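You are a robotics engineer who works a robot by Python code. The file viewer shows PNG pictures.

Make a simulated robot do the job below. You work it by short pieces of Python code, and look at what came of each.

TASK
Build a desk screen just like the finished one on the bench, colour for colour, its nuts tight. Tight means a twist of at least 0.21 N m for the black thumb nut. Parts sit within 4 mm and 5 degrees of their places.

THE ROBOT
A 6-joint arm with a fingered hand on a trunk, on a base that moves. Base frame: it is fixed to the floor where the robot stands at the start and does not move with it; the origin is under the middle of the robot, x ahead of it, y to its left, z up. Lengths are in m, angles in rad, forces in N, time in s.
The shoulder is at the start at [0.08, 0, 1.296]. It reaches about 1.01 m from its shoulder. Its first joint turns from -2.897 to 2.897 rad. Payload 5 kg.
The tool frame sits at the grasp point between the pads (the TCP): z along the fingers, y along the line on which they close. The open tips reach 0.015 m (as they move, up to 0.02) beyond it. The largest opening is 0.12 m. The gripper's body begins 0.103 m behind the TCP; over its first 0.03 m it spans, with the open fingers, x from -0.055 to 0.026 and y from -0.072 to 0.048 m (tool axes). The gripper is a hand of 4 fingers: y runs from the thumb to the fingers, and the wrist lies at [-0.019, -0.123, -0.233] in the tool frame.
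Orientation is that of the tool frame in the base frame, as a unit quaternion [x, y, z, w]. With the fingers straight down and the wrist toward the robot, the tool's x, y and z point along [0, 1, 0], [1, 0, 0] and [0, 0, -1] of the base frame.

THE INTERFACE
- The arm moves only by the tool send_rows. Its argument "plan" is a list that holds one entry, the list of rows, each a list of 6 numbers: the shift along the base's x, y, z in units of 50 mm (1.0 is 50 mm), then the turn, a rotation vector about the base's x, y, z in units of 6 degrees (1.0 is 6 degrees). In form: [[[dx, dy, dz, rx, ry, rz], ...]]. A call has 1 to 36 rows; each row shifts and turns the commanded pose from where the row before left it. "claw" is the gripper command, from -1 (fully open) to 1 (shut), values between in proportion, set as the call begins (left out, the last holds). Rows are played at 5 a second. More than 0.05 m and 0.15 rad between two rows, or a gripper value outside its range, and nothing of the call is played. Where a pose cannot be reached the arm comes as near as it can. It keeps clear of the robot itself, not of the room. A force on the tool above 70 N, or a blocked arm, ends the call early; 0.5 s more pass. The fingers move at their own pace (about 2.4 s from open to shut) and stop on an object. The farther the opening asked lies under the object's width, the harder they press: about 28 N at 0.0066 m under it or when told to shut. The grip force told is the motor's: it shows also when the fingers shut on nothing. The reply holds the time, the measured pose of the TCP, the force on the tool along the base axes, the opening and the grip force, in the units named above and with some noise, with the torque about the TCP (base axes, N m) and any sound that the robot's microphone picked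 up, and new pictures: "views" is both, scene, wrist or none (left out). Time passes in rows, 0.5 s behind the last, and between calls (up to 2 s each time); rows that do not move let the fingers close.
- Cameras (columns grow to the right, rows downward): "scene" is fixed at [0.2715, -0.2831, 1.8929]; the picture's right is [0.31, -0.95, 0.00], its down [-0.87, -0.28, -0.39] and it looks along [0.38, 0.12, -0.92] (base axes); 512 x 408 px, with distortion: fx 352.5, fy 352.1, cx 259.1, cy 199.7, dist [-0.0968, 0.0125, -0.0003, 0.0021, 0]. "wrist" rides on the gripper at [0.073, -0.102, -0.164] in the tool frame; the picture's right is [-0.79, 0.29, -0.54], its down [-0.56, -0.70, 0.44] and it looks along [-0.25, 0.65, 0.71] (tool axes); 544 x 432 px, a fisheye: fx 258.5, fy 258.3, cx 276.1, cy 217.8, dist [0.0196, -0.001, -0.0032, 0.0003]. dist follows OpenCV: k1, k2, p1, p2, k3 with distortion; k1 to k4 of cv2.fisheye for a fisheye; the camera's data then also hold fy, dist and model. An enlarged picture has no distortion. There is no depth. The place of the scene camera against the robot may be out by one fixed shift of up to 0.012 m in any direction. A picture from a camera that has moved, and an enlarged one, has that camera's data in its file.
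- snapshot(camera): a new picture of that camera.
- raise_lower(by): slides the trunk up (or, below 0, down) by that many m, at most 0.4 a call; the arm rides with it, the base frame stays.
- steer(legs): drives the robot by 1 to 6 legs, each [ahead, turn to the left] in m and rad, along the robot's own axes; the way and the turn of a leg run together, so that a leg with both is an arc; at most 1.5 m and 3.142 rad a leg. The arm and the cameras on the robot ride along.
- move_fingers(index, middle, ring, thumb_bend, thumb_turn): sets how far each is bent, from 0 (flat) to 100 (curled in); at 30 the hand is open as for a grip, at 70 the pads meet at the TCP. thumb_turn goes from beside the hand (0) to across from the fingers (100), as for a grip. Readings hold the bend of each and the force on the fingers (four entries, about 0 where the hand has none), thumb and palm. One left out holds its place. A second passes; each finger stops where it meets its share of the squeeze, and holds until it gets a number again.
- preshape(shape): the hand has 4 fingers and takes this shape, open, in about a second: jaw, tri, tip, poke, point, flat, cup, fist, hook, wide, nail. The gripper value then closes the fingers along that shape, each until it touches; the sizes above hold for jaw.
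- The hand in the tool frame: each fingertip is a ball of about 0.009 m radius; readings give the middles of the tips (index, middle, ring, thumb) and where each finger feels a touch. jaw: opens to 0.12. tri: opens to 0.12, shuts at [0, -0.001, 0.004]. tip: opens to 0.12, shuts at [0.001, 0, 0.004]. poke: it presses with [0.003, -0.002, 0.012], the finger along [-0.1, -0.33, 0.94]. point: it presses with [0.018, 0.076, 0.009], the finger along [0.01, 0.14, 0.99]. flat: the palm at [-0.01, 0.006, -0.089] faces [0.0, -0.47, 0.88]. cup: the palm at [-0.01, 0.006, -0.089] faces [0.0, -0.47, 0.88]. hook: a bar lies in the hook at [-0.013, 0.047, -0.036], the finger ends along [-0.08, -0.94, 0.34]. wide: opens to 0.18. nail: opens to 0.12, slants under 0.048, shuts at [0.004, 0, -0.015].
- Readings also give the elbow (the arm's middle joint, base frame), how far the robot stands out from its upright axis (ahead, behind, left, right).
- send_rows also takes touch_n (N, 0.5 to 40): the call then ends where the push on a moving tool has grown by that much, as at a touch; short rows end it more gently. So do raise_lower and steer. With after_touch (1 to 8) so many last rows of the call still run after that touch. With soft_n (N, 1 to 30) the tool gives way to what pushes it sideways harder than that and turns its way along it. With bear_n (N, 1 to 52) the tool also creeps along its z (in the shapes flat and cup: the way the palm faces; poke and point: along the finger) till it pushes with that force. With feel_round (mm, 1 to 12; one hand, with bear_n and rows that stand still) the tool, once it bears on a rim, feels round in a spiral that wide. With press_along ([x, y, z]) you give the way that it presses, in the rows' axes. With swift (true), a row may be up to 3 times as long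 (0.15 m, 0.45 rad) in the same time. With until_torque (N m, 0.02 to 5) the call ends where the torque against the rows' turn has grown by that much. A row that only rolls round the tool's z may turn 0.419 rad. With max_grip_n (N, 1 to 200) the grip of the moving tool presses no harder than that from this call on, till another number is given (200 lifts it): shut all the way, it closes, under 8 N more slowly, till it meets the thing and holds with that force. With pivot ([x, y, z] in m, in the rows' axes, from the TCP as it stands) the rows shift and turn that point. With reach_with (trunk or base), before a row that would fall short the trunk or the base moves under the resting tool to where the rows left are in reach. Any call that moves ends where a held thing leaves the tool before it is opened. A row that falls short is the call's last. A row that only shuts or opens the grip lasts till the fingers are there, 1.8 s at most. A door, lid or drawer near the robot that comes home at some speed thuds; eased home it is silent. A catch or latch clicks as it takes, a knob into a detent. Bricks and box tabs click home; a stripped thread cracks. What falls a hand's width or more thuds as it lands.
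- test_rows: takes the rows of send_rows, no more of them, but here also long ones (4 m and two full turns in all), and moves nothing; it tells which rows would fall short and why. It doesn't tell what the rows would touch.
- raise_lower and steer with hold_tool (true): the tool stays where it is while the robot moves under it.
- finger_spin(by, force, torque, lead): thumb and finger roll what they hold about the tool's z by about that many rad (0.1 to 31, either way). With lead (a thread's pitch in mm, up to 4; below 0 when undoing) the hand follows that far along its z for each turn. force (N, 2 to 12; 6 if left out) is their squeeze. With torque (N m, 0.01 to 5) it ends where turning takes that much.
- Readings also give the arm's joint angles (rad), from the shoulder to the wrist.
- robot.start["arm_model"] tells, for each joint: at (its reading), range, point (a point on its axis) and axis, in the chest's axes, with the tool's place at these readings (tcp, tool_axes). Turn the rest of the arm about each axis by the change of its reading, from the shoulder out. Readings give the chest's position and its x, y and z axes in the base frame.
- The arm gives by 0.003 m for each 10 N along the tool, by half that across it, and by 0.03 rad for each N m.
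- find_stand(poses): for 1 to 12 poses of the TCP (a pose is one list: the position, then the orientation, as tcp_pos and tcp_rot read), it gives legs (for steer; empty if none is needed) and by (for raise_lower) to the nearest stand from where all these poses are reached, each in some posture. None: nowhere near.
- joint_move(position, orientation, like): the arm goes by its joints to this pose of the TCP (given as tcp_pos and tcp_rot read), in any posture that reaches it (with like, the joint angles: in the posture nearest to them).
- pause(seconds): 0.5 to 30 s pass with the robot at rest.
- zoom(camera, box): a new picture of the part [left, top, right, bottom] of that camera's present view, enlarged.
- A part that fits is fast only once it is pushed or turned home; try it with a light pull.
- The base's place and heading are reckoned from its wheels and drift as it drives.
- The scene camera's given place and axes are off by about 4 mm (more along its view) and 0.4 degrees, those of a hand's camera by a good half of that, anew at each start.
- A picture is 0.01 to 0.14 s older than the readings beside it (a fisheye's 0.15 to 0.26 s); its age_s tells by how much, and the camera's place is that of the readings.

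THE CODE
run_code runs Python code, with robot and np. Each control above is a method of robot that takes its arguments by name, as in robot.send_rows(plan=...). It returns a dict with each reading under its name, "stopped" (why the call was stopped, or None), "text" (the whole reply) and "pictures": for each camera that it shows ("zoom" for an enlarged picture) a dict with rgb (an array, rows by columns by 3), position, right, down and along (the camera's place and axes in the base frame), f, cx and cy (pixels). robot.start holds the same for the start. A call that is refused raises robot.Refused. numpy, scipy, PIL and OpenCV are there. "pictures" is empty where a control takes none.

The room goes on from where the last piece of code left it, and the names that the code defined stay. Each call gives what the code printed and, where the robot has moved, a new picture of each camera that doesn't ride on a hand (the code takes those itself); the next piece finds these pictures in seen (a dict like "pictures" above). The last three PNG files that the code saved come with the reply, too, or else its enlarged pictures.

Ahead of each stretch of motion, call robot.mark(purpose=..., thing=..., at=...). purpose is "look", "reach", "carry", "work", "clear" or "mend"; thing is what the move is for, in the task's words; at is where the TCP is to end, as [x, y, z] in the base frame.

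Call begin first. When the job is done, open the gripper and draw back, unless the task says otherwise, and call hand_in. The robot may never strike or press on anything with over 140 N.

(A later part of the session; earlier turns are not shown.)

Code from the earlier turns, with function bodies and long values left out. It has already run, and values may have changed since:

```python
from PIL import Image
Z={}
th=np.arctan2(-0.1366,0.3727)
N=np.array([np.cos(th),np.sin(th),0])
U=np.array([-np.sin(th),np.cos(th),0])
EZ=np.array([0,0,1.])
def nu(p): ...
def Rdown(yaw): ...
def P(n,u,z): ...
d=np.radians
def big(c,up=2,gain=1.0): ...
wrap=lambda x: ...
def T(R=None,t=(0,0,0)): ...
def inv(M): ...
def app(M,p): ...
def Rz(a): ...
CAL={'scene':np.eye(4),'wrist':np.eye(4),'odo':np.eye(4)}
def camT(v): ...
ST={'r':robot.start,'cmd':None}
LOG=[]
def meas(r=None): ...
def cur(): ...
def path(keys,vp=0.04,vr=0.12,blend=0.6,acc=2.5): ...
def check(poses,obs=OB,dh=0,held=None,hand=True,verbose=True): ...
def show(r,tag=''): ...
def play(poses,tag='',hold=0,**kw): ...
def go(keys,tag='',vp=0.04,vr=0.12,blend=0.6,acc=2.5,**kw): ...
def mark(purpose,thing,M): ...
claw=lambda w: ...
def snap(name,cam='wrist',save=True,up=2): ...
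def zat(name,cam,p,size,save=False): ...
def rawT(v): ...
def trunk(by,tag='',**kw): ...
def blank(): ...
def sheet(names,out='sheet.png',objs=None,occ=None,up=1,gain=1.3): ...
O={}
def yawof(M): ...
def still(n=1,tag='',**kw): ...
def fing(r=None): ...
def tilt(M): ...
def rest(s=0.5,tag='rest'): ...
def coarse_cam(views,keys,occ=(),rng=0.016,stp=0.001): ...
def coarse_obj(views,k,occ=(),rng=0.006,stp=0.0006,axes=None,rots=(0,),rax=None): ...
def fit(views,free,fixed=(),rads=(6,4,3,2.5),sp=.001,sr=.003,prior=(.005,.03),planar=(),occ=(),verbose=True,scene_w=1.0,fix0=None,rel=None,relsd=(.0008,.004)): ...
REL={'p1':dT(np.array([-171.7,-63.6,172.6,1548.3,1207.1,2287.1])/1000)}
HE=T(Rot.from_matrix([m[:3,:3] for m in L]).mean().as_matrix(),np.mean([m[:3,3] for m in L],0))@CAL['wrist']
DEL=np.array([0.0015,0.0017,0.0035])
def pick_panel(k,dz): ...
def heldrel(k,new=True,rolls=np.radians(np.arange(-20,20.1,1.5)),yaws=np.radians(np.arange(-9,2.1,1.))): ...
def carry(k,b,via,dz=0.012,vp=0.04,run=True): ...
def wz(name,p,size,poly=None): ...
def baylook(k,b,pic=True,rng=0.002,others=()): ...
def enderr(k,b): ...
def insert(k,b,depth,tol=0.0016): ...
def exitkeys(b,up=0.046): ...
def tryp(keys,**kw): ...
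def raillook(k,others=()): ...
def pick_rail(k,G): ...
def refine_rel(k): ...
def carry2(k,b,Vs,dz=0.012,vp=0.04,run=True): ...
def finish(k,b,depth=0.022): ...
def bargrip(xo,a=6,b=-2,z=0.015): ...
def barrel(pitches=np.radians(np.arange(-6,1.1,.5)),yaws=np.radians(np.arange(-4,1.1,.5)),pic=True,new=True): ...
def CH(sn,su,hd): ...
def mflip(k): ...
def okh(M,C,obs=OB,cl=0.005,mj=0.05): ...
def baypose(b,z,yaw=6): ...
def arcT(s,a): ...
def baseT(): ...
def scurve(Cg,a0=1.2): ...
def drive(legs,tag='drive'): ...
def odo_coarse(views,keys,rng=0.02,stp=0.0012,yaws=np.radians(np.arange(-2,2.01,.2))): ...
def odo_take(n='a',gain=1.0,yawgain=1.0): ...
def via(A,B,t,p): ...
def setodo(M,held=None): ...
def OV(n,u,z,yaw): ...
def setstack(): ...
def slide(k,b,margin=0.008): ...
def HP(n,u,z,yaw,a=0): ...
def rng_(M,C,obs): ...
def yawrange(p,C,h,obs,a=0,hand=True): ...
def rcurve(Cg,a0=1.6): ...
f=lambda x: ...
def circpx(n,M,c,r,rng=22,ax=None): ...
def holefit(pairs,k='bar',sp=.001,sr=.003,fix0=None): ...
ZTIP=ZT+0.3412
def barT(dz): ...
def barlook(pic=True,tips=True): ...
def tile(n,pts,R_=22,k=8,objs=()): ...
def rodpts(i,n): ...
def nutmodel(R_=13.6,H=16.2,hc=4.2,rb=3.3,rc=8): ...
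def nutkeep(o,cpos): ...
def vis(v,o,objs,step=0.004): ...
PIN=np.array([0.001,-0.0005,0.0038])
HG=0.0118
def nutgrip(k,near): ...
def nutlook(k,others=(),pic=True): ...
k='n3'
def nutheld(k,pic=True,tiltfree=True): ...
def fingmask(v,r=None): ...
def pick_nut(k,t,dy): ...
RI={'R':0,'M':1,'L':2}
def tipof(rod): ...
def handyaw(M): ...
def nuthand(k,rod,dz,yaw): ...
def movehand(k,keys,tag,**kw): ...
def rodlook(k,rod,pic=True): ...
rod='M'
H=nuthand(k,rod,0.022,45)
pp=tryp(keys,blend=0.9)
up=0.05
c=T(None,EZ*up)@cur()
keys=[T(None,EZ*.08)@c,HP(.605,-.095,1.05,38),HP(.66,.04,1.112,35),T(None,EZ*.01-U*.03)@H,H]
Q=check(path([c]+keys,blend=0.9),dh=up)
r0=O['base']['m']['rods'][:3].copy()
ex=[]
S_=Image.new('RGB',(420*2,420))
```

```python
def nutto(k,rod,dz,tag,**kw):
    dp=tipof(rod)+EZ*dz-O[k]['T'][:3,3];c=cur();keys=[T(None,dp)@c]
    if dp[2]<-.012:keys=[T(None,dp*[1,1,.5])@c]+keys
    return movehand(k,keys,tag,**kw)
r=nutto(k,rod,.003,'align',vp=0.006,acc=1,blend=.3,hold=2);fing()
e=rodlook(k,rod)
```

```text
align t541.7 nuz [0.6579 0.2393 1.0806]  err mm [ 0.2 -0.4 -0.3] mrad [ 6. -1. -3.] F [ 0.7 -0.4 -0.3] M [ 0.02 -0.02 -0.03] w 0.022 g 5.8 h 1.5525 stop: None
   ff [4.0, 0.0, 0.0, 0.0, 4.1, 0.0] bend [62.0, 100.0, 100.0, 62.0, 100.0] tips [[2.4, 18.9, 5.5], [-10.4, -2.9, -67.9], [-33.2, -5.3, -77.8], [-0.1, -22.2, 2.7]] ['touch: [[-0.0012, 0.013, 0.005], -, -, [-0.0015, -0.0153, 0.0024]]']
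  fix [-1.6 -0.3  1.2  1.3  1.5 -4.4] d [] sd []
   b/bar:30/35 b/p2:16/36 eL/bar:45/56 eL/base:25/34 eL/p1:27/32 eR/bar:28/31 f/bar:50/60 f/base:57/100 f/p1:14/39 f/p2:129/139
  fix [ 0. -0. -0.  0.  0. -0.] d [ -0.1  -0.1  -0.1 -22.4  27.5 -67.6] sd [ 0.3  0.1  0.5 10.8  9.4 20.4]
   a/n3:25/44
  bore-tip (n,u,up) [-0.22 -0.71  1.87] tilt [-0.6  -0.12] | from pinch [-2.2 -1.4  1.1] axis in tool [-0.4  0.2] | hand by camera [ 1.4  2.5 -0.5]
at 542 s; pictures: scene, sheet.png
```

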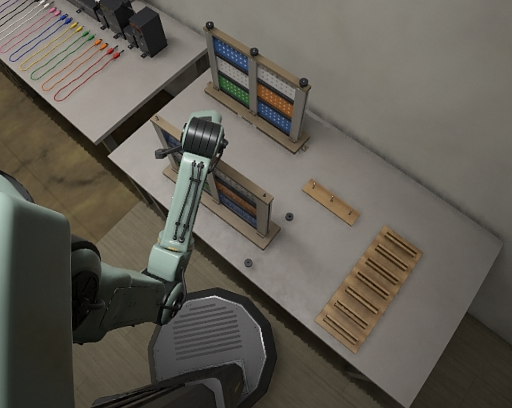

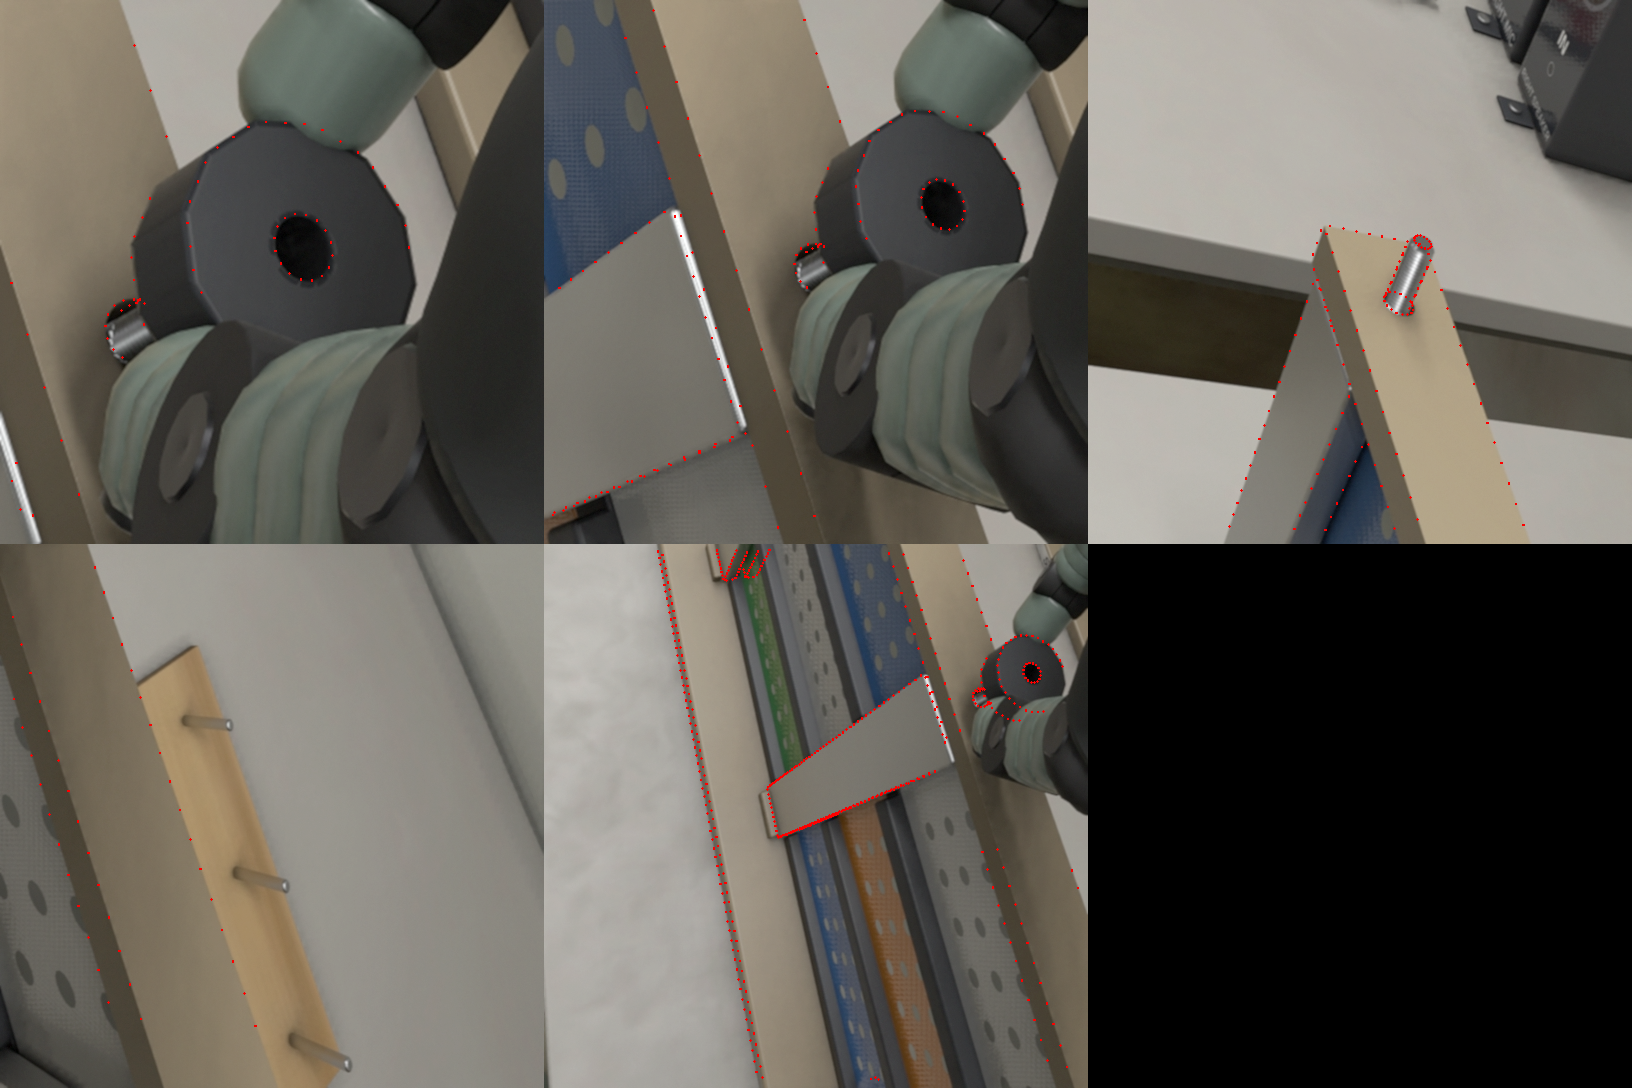

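```python
z0=(CAL['odo']@meas())[2,3]
r=trunk(-0.010,'onto rod',touch_n=2.5);fing();print('went',(z0-(CAL['odo']@meas())[2,3])*1000);print(r['text'][-300:])
e=rodlook(k,rod)
```

```text
onto rod t543.0 nuz [0.6578 0.2396 1.0712]  err mm [ 0.1 -0.1  0.3] mrad [ 6. -1. -3.] F [-0.1 -0.7  0. ] M [ 0.05 -0.    0.01] w 0.022 g 5.1 h 1.5442 stop: None
   ff [4.0, 0.0, 0.1, 0.0, 3.9, 0.1] bend [62.0, 100.0, 100.0, 62.0, 100.0] tips [[2.4, 18.9, 5.5], [-10.4, -2.9, -67.9], [-33.2, -5.3, -77.8], [-0.1, -22.2, 2.7]] ['touch: [[-0.001, 0.0134, 0.0052], -, -, [-0.0016, -0.0148, 0.0027]]']
went 9.400000000000075
 -0.391]
elbow: [0.2983, -0.0553, 1.1375]
trunk travel left (down, up): [-0.822, 0.018]
robot x, y, heading: [0.1831, -0.0941, 0.511]
stands out: [0.547, 0.296, 0.338, 0.338]
chest position: [0.1842, -0.0923, 1.5442]
chest axes: [[0.8721, 0.4893, -0.0001], [-0.4893, 0.8721, 0.0], [0.0001, 0.0, 1.0]]
  fix [-1.  -0.4  0.7  0.1  1.3 -3.6] d [] sd []
   b/p2:14/33 eL/bar:45/56 eL/base:21/34 eL/p1:26/31 f/bar:45/46 f/base:54/91 f/p1:14/37 f/p2:126/138
  fix [ 0.  0. -0. -0.  0. -0.] d [ 0.1  0.1 -0.1  5.4  3.4 26.6] sd [ 0.4  0.1  0.5 11.1  8.8 21.4]
   a/n3:26/44
  bore-tip (n,u,up) [-0.14 -0.89 -7.34] tilt [-0.42 -0.42] | from pinch [-2.2 -1.3  1.2] axis in tool [-0.   0.2] | hand by camera [1.4 2.1 0.4]
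at 543 s; pictures: scene, sheet.png
```

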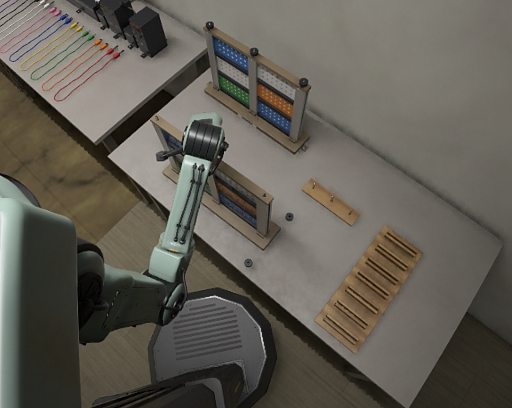

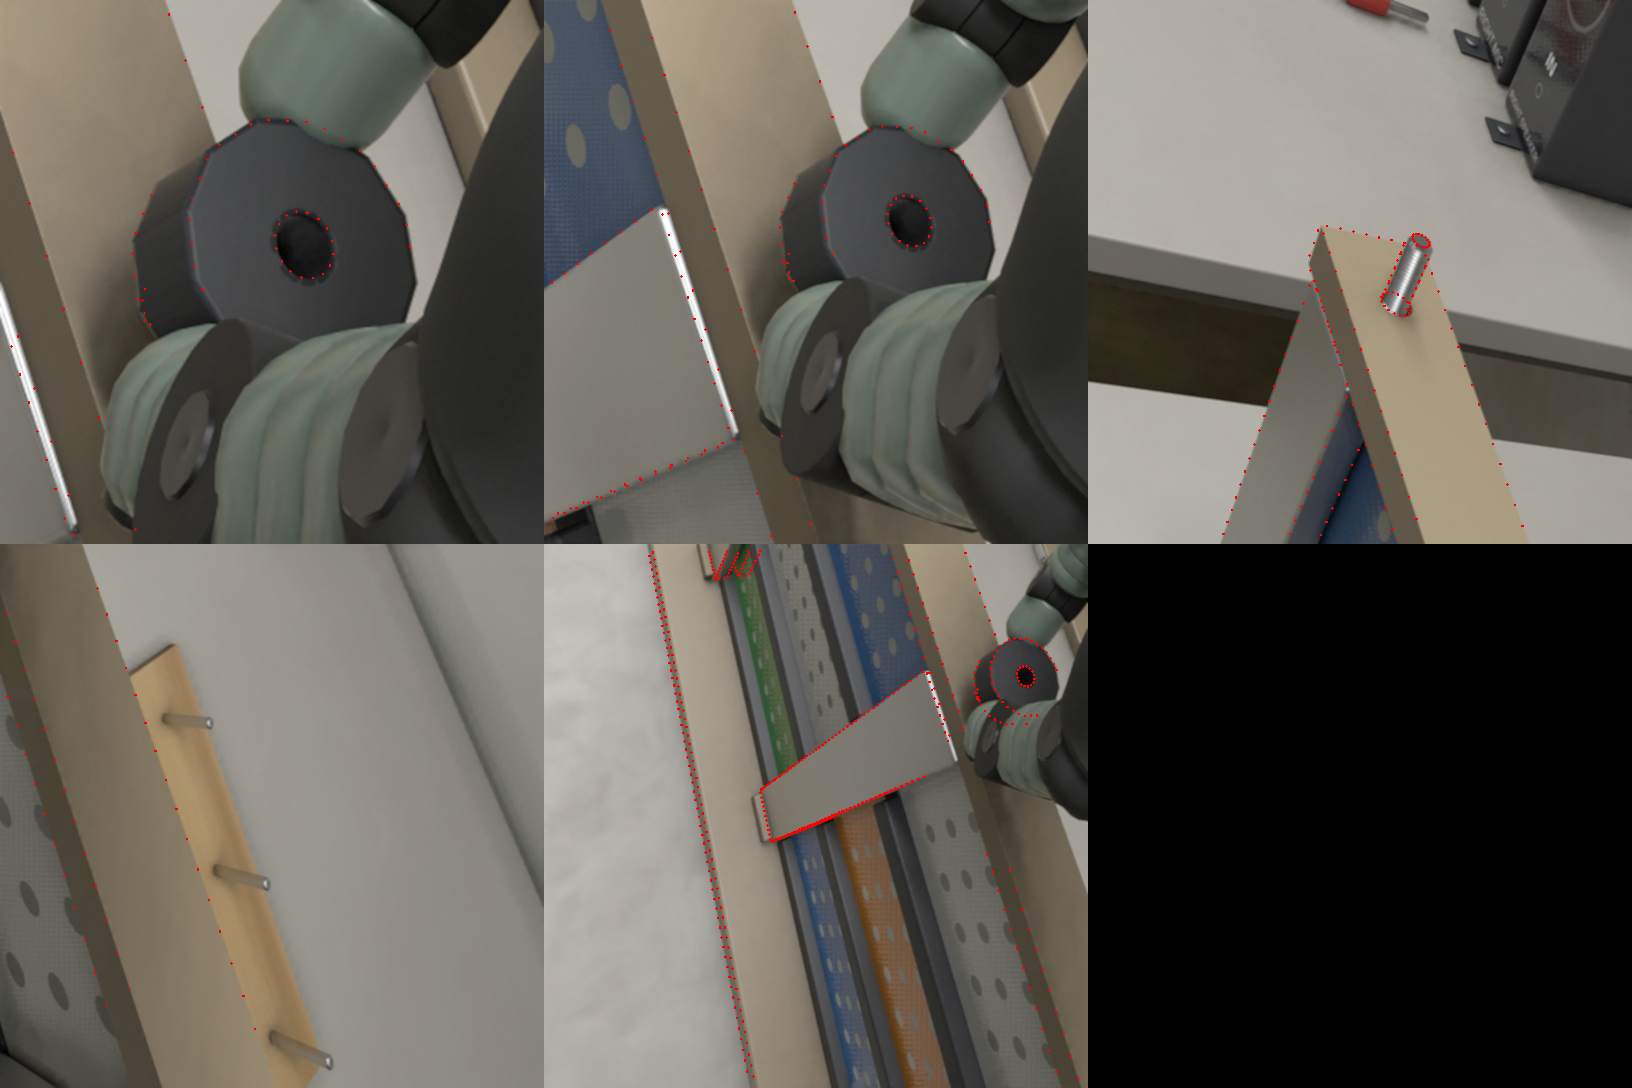

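```python
z0=(CAL['odo']@meas())[2,3]
r=trunk(-0.014,'to thread',touch_n=2.5);fing();print('went',(z0-(CAL['odo']@meas())[2,3])*1000);print(r['text'][-200:])
e=rodlook(k,rod)
```

```text
to thread t544.4 nuz [0.6591 0.2413 1.0639]  F [0.1 1.5 0.1] M [ 0.04 -0.01 -0.06] w 0.022 g 5.2 h 1.5336 stop: the force on the tool changed by as much as was asked; the commanded pose is now the measured one
   ff [4.4, 0.0, 0.1, 0.0, 4.3, 0.0] bend [62.0, 100.0, 100.0, 62.0, 100.0] tips [[2.4, 18.9, 5.5], [-10.4, -2.9, -67.9], [-33.2, -5.3, -77.8], [0.1, -21.9, 2.9]] ['touch: [[-0.0013, 0.0125, 0.0049], -, -, [-0.002, -0.0151, 0.0029]]']
went 7.299999999999862
, 1.5336]
chest axes: [[0.8721, 0.4893, -0.0001], [-0.4893, 0.8721, 0.0], [0.0001, 0.0, 1.0]]
stopped: the force on the tool changed by as much as was asked; the commanded pose is now the measured one
  fix [-1.7  0.1  1.5  2.3  3.  -3.7] d [] sd []
   eL/bar:47/56 eL/base:23/34 eL/p1:27/32 f/bar:35/38 f/base:54/89 f/p1:13/36 f/p2:119/135
  fix [-0. -0.  0.  0. -0.  0.] d [ -0.1  -0.2  -0.   13.3 -23.4 -23.3] sd [ 0.3  0.1  0.5 13.4 10.4 19.6]
   a/n3:26/41
  bore-tip (n,u,up) [  0.19  -0.44 -15.74] tilt [-1.51 -1.56] | from pinch [-2.3 -1.5  1.2] axis in tool [-0.   1.7] | hand by camera [ 0.2  1.  -1. ]
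at 544 s; pictures: scene, sheet.png
```

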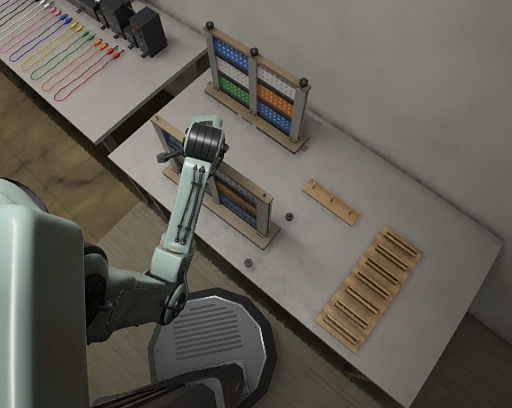

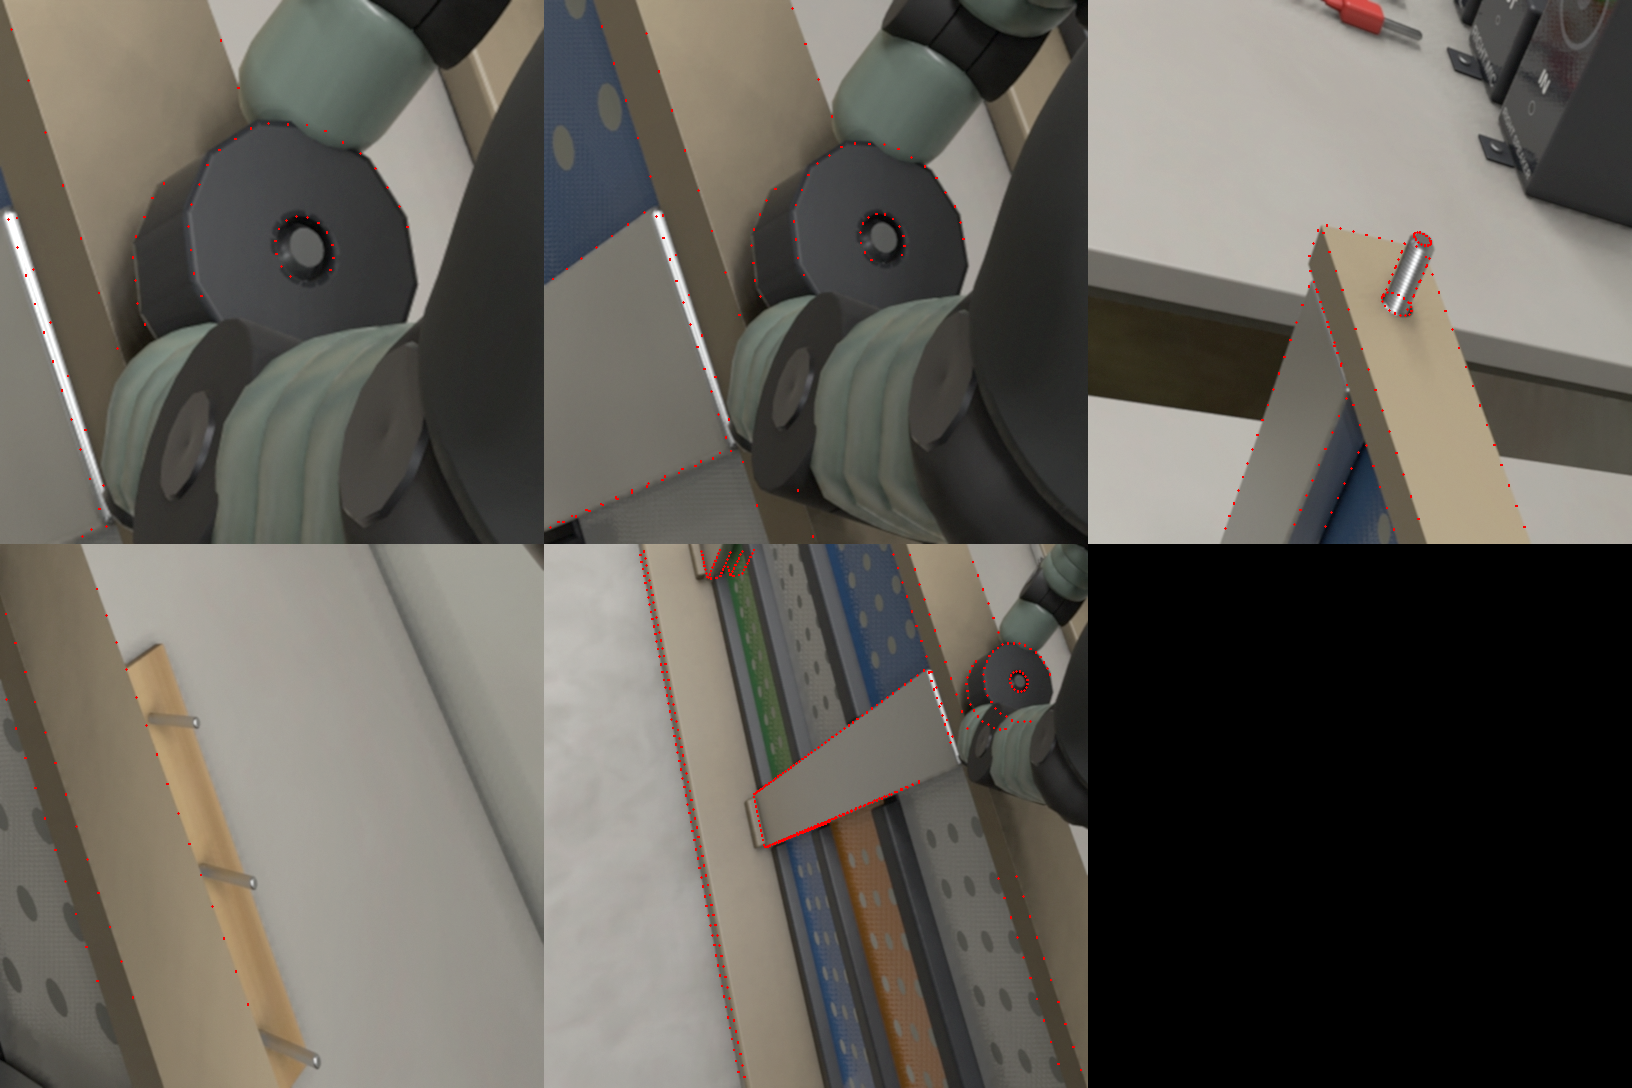

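```python
def spin(tag,**kw):
    r=robot.finger_spin(**kw);ST['r']=r;LOG.append(r);ST['cmd']=None;show(r,tag);fing()
    std=('t:','tcp_','wrist_f','ft_t','gripper_w','finger_f','shape','bend','finger forces','fingertips','touch:','joint a','elbow','trunk t','robot x','stands','chest')
    print('   ',[l for l in r['text'].split('\n') if not l.startswith(std)]);return r
def nutpic(k,rod):
    """nut on its rod: fit only its height and turn"""
    ST['wv']=snap('v',save=False);tp=tipof(rod)
    v=zat('a','wrist',tp-EZ*.008,70);fingmask(v);vs=[]
    for j in 'LMR':
        if j==rod:continue
        q=tipof(j)-EZ*.02;Tc=camT(ST['wv']);dv=(q-Tc[:3,3])/np.linalg.norm(q-Tc[:3,3])
        if dv@Tc[:3,2]>0.45:wz('e'+j,q,90);vs.append('e'+j)
    wz('f',tp-EZ*.12-N*.01,170);vs.append('f');v=zat('b','wrist',tp-EZ*.03,100);fingmask(v);vs.append('b')
    O[k]['T']=T(Rz(th+d(yawof(O[k]['T']))),np.r_[tp[:2],O[k]['T'][2,3]])
    ks=['bar','base','p1','p2','p3'];occ=['n1','n2','n3','b1','w1','L2','R1','o','w2']
    x=coarse_cam(vs,ks,occ);x=fit(vs,[],ks,fix0=x,occ=occ,sp=.0015,verbose=False);Z['a']['fix']=Z['f']['fix']
    Tc=camT('a');side=np.cross(EZ,tp-Tc[:3,3]);side/=np.linalg.norm(side)
    coarse_obj(['a'],k,rng=0.005,stp=0.00015,axes=(EZ,side*.2),rots=np.radians(np.arange(-14,15,2.)))
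    Mt=Tc@inv(HE)@T(None,DEL);print('  nut bottom-tip',(nu(O[k]['T'][:3,3]-tp)*1000).round(2),'yaw %.0f'%yawof(O[k]['T']),'from pinch',((app(inv(Mt)@O[k]['T'],[0,0,HG])-PIN)*1000).round(1))
    big('a').save('a.png') if False else None
    sheet(['a','b'],objs=[O[j] for j in[k,'bar','base']])
mark('work','thumb nut',T(None,-EZ*.004)@cur())
r=spin('one turn',by=6.3,force=6,torque=0.3,lead=1.0)
nutpic(k,rod)
```

```text
one turn t562.9 nuz [0.6581 0.2408 1.062 ]  F [ 0.6 -0.4 -0.2] M [ 0.02  0.02 -0.01] w 0.0272 g 0.1 h 1.5336 stop: None
   ff [0.0, 0.0, 0.0, 0.1, 0.0, 0.1] bend [61.0, 95.0, 97.0, 63.0, 100.0] tips [[9.1, 23.6, 4.7], [-11.3, -3.7, -59.3], [-32.9, -6.8, -68.1], [-8.3, -24.5, 2.4]] []
    ['fingers rolled: 6.283', 'strokes: 9']
  nut bottom-tip [  0.05  -0.28 -17.59] yaw 8 from pinch [-2.  -1.1  1.8]
at 563 s; pictures: scene, sheet.png
```

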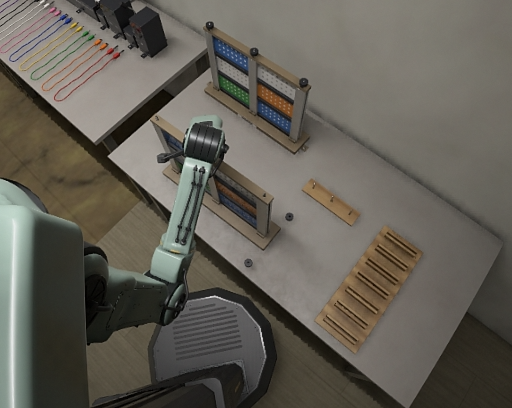

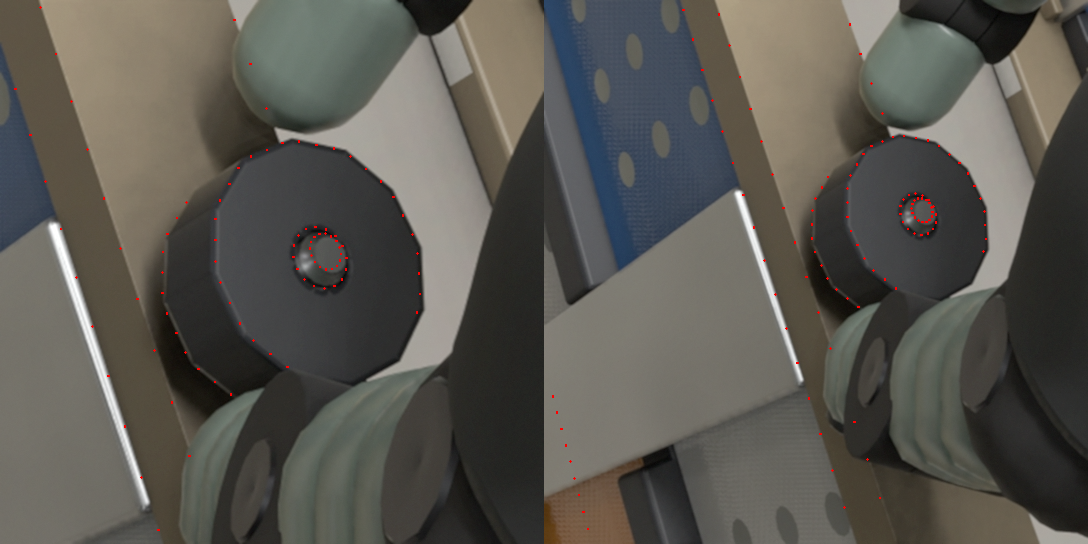

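```python
r=spin('spin',by=25,force=6,torque=0.3,lead=1.0)
nutpic(k,rod)
```

```text
spin t626.8 nuz [0.665  0.2456 1.0604]  F [ 0.2 -0.6  0.2] M [ 0.01 -0.02 -0.02] w 0.0329 g 0.0 h 1.5336 stop: None
   ff [0.0, 0.0, 0.0, 0.1, 0.0, 0.0] bend [58.0, 93.0, 95.0, 59.0, 100.0] tips [[1.2, 24.5, 5.3], [-10.5, -5.5, -56.2], [-33.5, -7.9, -65.7], [0.2, -26.3, 2.9]] []
    ['mean force: [0.88, 0.3, -0.33]', 'fingers rolled: 14.312', 'strokes: 19']
  nut bottom-tip [  0.02   0.01 -13.89] yaw 6 from pinch [-8.2 -4.   1.1]
at 627 s; pictures: scene, sheet.png
```

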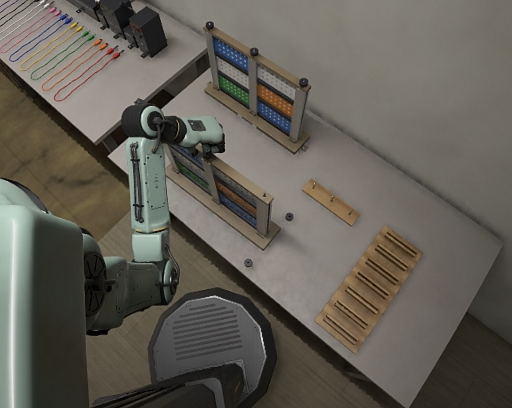

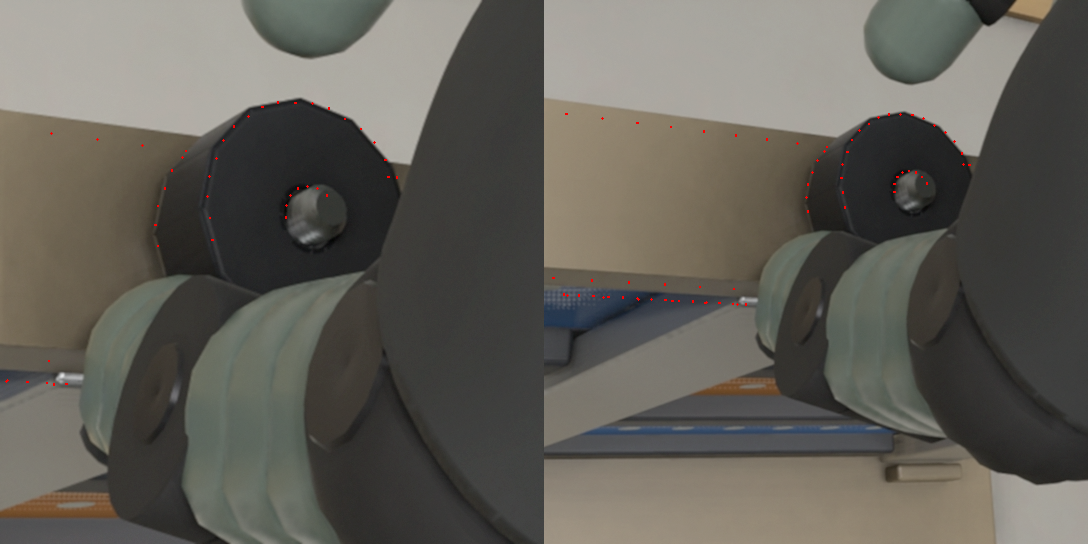

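```python
print(r['text']);print({a:b for a,b in r.items() if a not in('text','pictures')}.keys());print('yaw',handyaw(cur()),tilt(cur()))
zat('c','scene',tipof('M'),86);zat('d','scene',P(.66,.1,.85),170);ST['wv']=snap('w')
sheet(['c','d'],objs=[O[j] for j in('bar','base','p2','p3')])
```

```text
t: 626.8
tcp_pos: [0.7098, 0.0015, 1.0604]
tcp_rot: [0.923, 0.385, 0.003, -0.008]
wrist_force: [0.0, -0.6, 0.2]
mean force: [0.88, 0.3, -0.33]
ft_torque: [0.0, -0.02, -0.02]
gripper_width: 0.0329
finger_force: 0.0
shape: tip
bend: [58.0, 93.0, 95.0, 59.0, 100.0]
finger forces: [0.0, 0.0, 0.0, 0.1, 0.0, 0.0]
fingertips: [[0.0012, 0.0245, 0.0053], [-0.0105, -0.0055, -0.0562], [-0.0335, -0.0079, -0.0657], [0.0002, -0.0263, 0.0029]]
joint angles: [0.18, 0.089, 0.0, 2.094, -0.574, -1.817, 0.867]
elbow: [0.3241, -0.028, 1.1324]
trunk travel left (down, up): [-0.812, 0.028]
robot x, y, heading: [0.1831, -0.0941, 0.511]
stands out: [0.558, 0.296, 0.338, 0.338]
chest position: [0.1845, -0.0914, 1.5336]
chest axes: [[0.8721, 0.4893, -0.0001], [-0.4893, 0.8721, 0.0001], [0.0001, 0.0, 1.0]]
fingers rolled: 14.312
strokes: 19
dict_keys(['stopped', 't', 'tcp_pos', 'tcp_rot', 'wrist_force', 'mean force', 'ft_torque', 'gripper_width', 'finger_force', 'shape', 'bend', 'finger forces', 'fingertips', 'joint angles', 'elbow', 'trunk travel left (down, up)', 'robot x, y, heading', 'stands out', 'chest position', 'chest axes', 'fingers rolled', 'strokes'])
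yaw -24.636192244570534 [-0.37  0.91]
at 627 s; pictures: w.png, sheet.png
```

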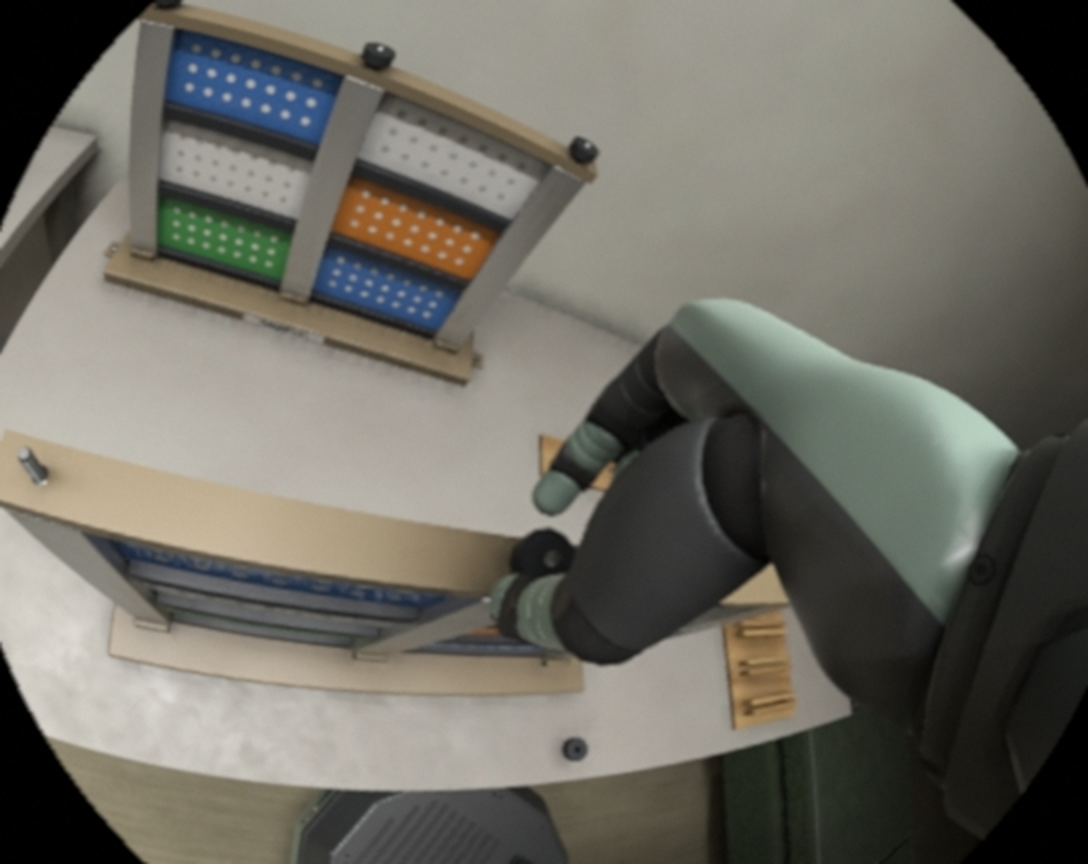

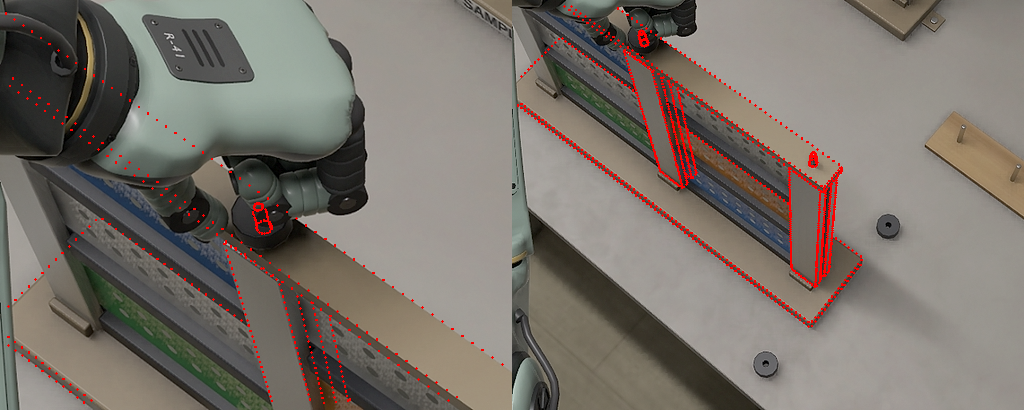

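```python
H=HP(.6588,.2387,1.0592,45);c=cur();V=via(c,H,.3,H[:3,3]+P(.0015,.002,.001))
pp=tryp([V,H],vp=.01,vr=.14,blend=.5,acc=2)
mark('reach','thumb nut',H)
r=play(pp,'centre',claw=claw(.040),max_grip_n=200,hold=2);fing()
O[k]['T'][2,3]=ZTIP-.0199;nutpic(k,rod)
```

```text
11 rows; clear {'h:rM': (11, 0), 'h:pM': (24, 9), 'h:panR': (26, 9), 'h:panL': (25, 10), 'h:top': (12, 9)} max dq [0.05 0.03 0.   0.03 0.11 0.06 0.15] q6 -1.79 -1.55 end q [ 0.57  0.02  0.    2.17  0.29 -1.6  -0.4 ]
centre t629.6 nuz [0.6594 0.238  1.0599]  err mm [ 0.6 -0.7  0.7] mrad [ 3. -7. -7.] F [ 0.2  0.8 -0.8] M [ 0.03 -0.01  0.03] w 0.0385 g 0.1 h 1.5336 stop: None
   ff [0.0, 0.0, 0.1, 0.0, 0.0, 0.0] bend [56.0, 93.0, 95.0, 56.0, 100.0] tips [[0.5, 28.2, 4.5], [-11.1, -4.2, -56.0], [-33.5, -7.9, -65.7], [-0.2, -30.0, 3.7]] []
  nut bottom-tip [  0.05  -0.31 -19.95] yaw 18 from pinch [ 0.5 -0.5  1.5]
at 630 s; pictures: scene, sheet.png
```

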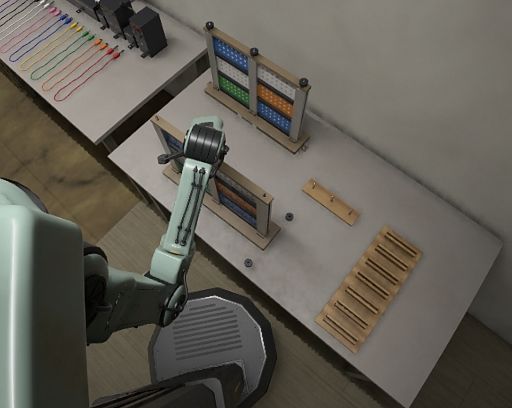

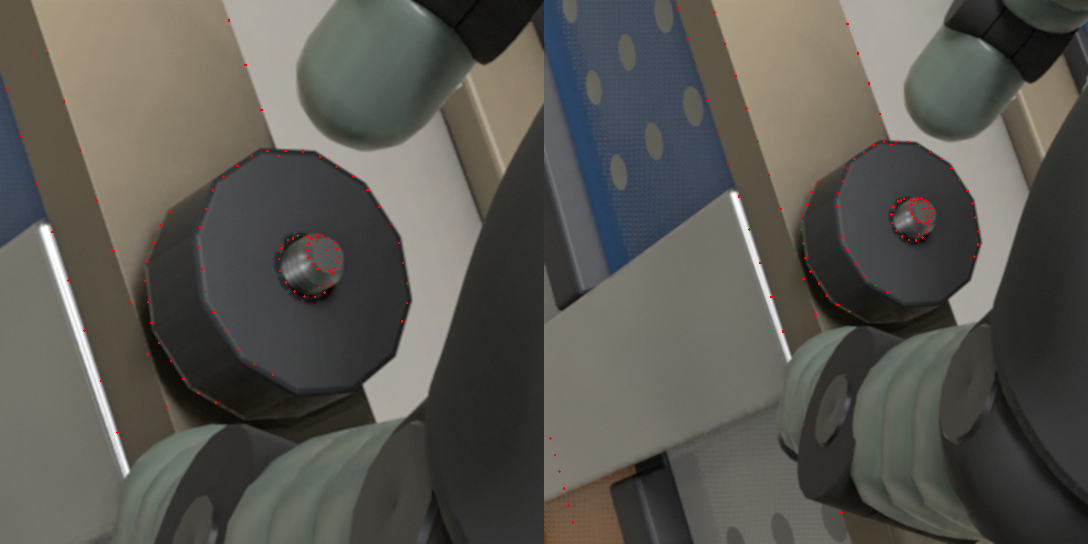

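```python
def meanM(r): return nu(np.array(r['ft_torque']))
def twist(rod,deg,step=3,tq=0.3,tag='twist'):
    c=cur();pv=app(c,DEL+PIN);n=int(round(deg/step));y0=handyaw(CAL['odo']@meas())
    pp=[T(None,pv)@T(Rz(-d(step*(i+1))))@T(None,-pv)@c for i in range(n)]
    r=play(pp,tag,until_torque=tq);fing();print('  hand turned %.1f deg'%(y0-handyaw(CAL['odo']@meas())),[l for l in r['text'].split('\n')[-3:] if not l.startswith('chest')]);return r
mark('work','thumb nut',cur())
r=still(4,'pinch',claw=1.0,max_grip_n=200);fing()
if r['finger_force']>10:
    r=twist(rod,48)
    ST['wv']=snap('v',save=False);zat('a2','wrist',tipof(rod)-EZ*.008,70);sheet(['a','a2'])
```

```text
pinch t631.5 nuz [0.6597 0.2384 1.0587]  err mm [ 0.9 -0.3 -0.5] mrad [ 2. -9. -7.] F [ 1.5  0.1 -0.6] M [ 0.05 -0.07 -0.03] w 0.0181 g 27.3 h 1.5336 stop: None
   ff [26.5, 0.0, 0.0, 0.0, 25.1, 0.1] bend [63.0, 99.0, 100.0, 62.0, 100.0] tips [[2.7, 17.8, 5.2], [-11.5, -4.7, -65.4], [-32.0, -7.7, -73.8], [-0.2, -19.8, 2.9]] ['touch: [[0.0017, 0.013, 0.0053], -, -, [0.0001, -0.0125, 0.0028]]']
twist t637.3 nuz [0.6584 0.2367 1.0596]  F [ 2.2 -1.2  0.7] M [ 0.04 -0.06  0.24] w 0.0168 g 27.8 h 1.5319 stop: stopped in row 16: the torque grew by the amount asked; the commanded pose is now the measured one
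   ff [28.7, 0.1, 0.0, 0.0, 26.4, 0.0] bend [63.0, 100.0, 100.0, 62.0, 100.0] tips [[3.3, 17.6, 6.1], [-10.0, -2.9, -69.4], [-33.0, -5.3, -78.3], [2.4, -20.9, 3.1]] ['touch: [[0.0024, 0.0126, 0.0049], -, -, [0.0029, -0.0143, 0.0032]]']
  hand turned 43.6 deg ['stopped in row 16: the torque grew by the amount asked; the commanded pose is now the measured one']
at 637 s; pictures: scene, sheet.png
```

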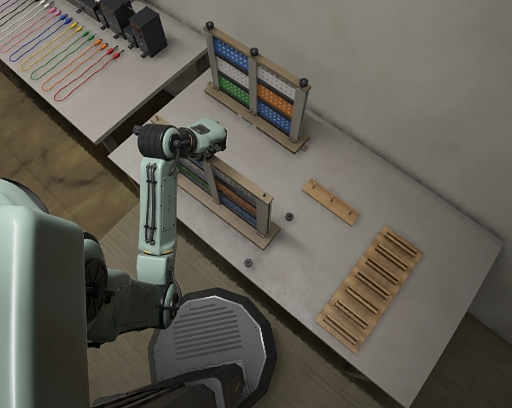

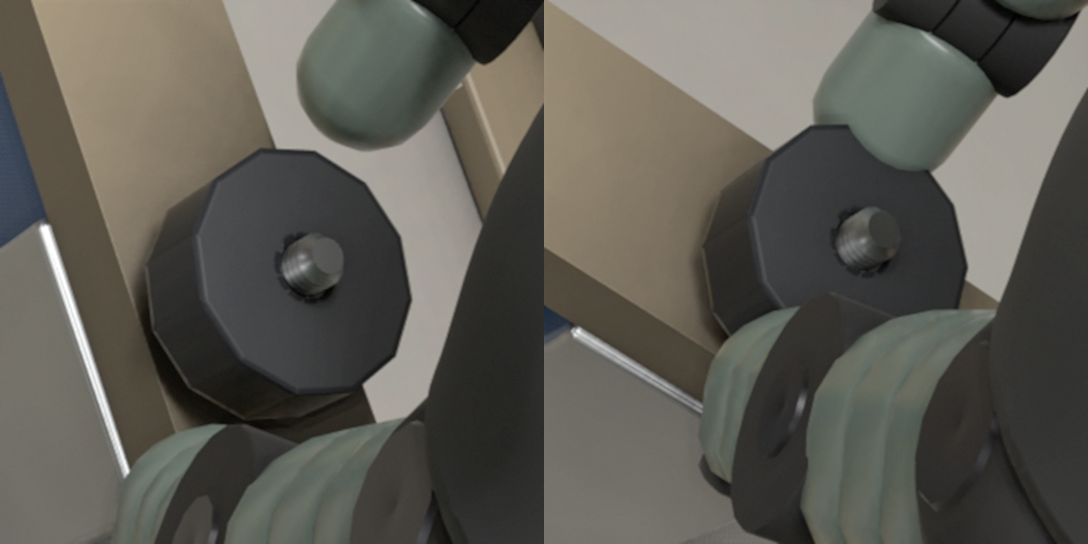

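```python
rr=robot.snapshot(camera='scene');print(rr.keys(),rr['text'][:300])
rr=robot.test_rows(plan=[[[0.]*6]]);print(rr.keys())
print([ (x['t'],x['ft_torque'][2]) for x in LOG[-12:]])
```

```text
dict_keys(['stopped', 'text', 'taken', 'pictures']) taken
dict_keys(['stopped', 'text', 'every row is in reach', 'fingertips at the last pose, as now bent (base frame)', 'pictures'])
[(532.7, -0.01), (534.6, 0.02), (535.9, 0.0), (540.2, 0.01), (541.7, -0.03), (543.0, 0.01), (544.4, -0.06), (562.9, -0.01), (626.8, -0.02), (629.6, 0.03), (631.5, -0.03), (637.3, 0.24)]
at 637 s; pictures: scene
```

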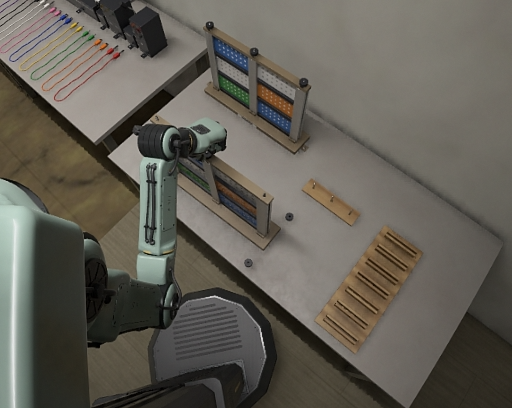

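```python
r=twist(rod,9,step=1.5,tq=0.16,tag='snug')
ms=[r['ft_torque'][2]]
r=rest();ms.append(r['ft_torque'][2]);print(ms,r['text'][-120:])
ST['wv']=snap('v',save=False);zat('a3','wrist',tipof(rod)-EZ*.008,70);sheet(['a2','a3'])
```

```text
snug t638.9 nuz [0.6581 0.237  1.0597]  err mm [0.1 0.1 0.1] mrad [-2. -0.  2.] F [ 2.3 -2.8  0.7] M [-0.   -0.05  0.29] w 0.0168 g 27.7 h 1.5319 stop: None
   ff [29.6, 0.0, 0.0, 0.0, 28.1, 0.1] bend [63.0, 100.0, 100.0, 62.0, 100.0] tips [[3.3, 17.6, 6.1], [-10.0, -2.9, -69.4], [-33.0, -5.3, -78.3], [0.7, -20.4, 3.3]] ['touch: [[0.0016, 0.0127, 0.0046], -, -, [0.0031, -0.0145, 0.0028]]']
  hand turned 8.9 deg ['stands out: [0.541, 0.296, 0.338, 0.338]']
rest t639.4 nuz [0.6581 0.237  1.0597]  err mm [0.1 0.1 0.1] mrad [-2. -0. -0.] F [ 1.  -2.6  0.8] M [ 0.03 -0.08  0.35] w 0.0168 g 28.7 h 1.5319 stop: None
[0.29, 0.35] ion: [0.1846, -0.0919, 1.5319]
chest axes: [[0.8721, 0.4893, 0.0001], [-0.4893, 0.8721, 0.0005], [0.0002, -0.0004, 1.0]]
at 639 s; pictures: scene, sheet.png
```

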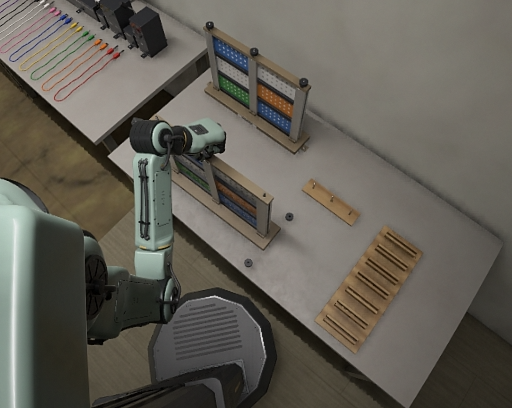

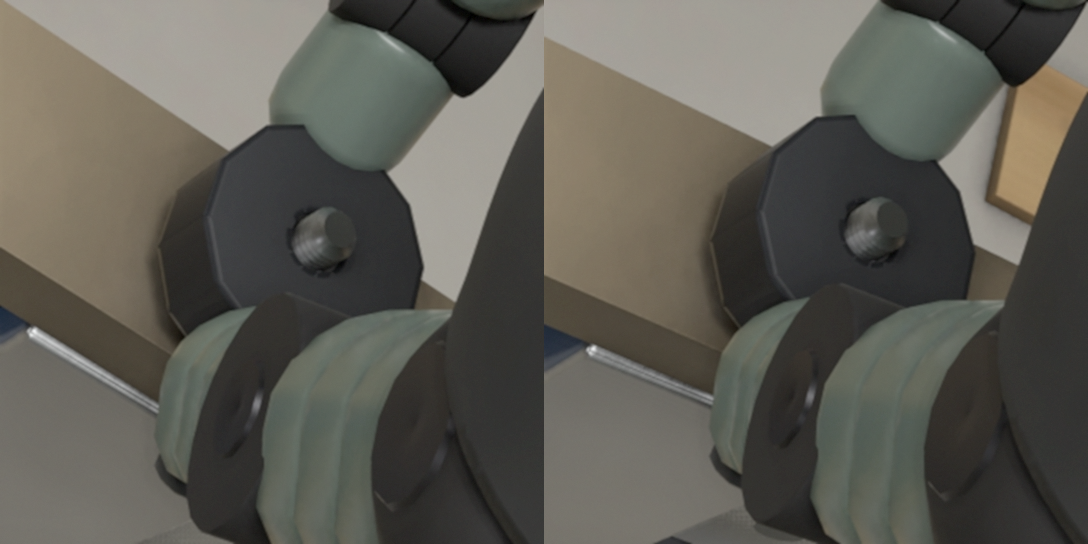

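```python
O['n3']['T']=T(Rz(th),tipof('M')-EZ*.02);NUT={'M':'n3'}
k='n2';c=cur();h0=ST['r']['chest position'][2];V1=T(None,EZ*.045)@c
for near,vs_ in((89,[HP(.655,.03,1.105,30),HP(.585,-.085,1.03,60),HP(.545,-.02,.88,85)]),(0,[HP(.66,.03,1.105,0),HP(.61,-.10,1.02,0),HP(.545,-.04,.87,0)])):
    G=nutgrip(k,near);A=T(None,EZ*.03)@G;pp=tryp([V1]+vs_+[T(None,EZ*.03)@A,A],blend=.8);check([G])
```

```text
hand yaw 88.8
row 10 joint limit [ 1.4987  0.0243  0.      2.1096  0.7327 -2.0234 -1.224 ]
row 11 joint limit [ 1.5343  0.0203  0.      2.0331  0.7323 -2.0529 -1.3951]
row 12 joint limit [ 1.5196 -0.0102  0.      1.9598  0.704  -2.0344 -1.5482]
row 13 joint limit [ 1.4867 -0.0407  0.      1.8876  0.6709 -1.9972 -1.6773]
20 rows; clear {'h:table': (35, 19), 'h:rM': (18, 0), 'h:rR': (21, 8), 'h:pM': (36, 0), 'pR': (56, 19), 'h:pR': (39, 16), 'h:panR': (39, 0), 'h:panL': (42, 0), 'h:top': (25, 0)} max dq [0.18 0.03 0.   0.12 0.18 0.1  0.21] q6 -2.05 -1.61 end q [ 1.31 -0.04  0.    1.36  0.58 -1.61 -2.07]
would fall short: row 12 (row 12: joint 5 at its end (1 is at the shoulder); short by 0.02 m and 0.087 rad; another posture of the arm reaches the last pose; with reach_with the robot looks for a place from which the rows are in reach)
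fingertips at the last pose, as now bent (base frame): [[0.522, -0.156, 0.76], [0.527, -0.181, 0.836], [0.547, -0.191, 0.845], [0.51, -0.192, 0.764]]
1 rows; clear {'h:table': (5, 0), 'h:rR': (50, 0), 'pR': (56, 0), 'h:pR': (40, 0), 'h:base': (46, 0), 'h:panR': (49, 0)} max dq  q6 -1.52 -1.52 end q [ 1.31 -0.01  0.    1.22  0.58 -1.52 -2.12]
  hand yaw -1.2
19 rows; clear {'h:table': (35, 18), 'h:rM': (18, 0), 'h:rR': (34, 6), 'h:pM': (36, 0), 'h:pR': (34, 17), 'h:base': (34, 18), 'h:panR': (39, 0), 'h:panL': (42, 0), 'h:top': (25, 0), 'mast': (18, 18)} max dq [0.15 0.07 0.   0.11 0.11 0.13 0.13] q6 -1.76 -0.62 end q [ 1.12 -0.45  0.    1.68  0.24 -0.62 -0.39]
1 rows; clear {'h:table': (5, 0), 'h:rR': (47, 0), 'h:pR': (34, 0), 'h:base': (13, 0), 'h:panR': (52, 0), 'mast': (23, 0)} max dq  q6 -0.53 -0.53 end q [ 1.12 -0.41  0.    1.56  0.28 -0.53 -0.43]
at 639 s; pictures: scene
```

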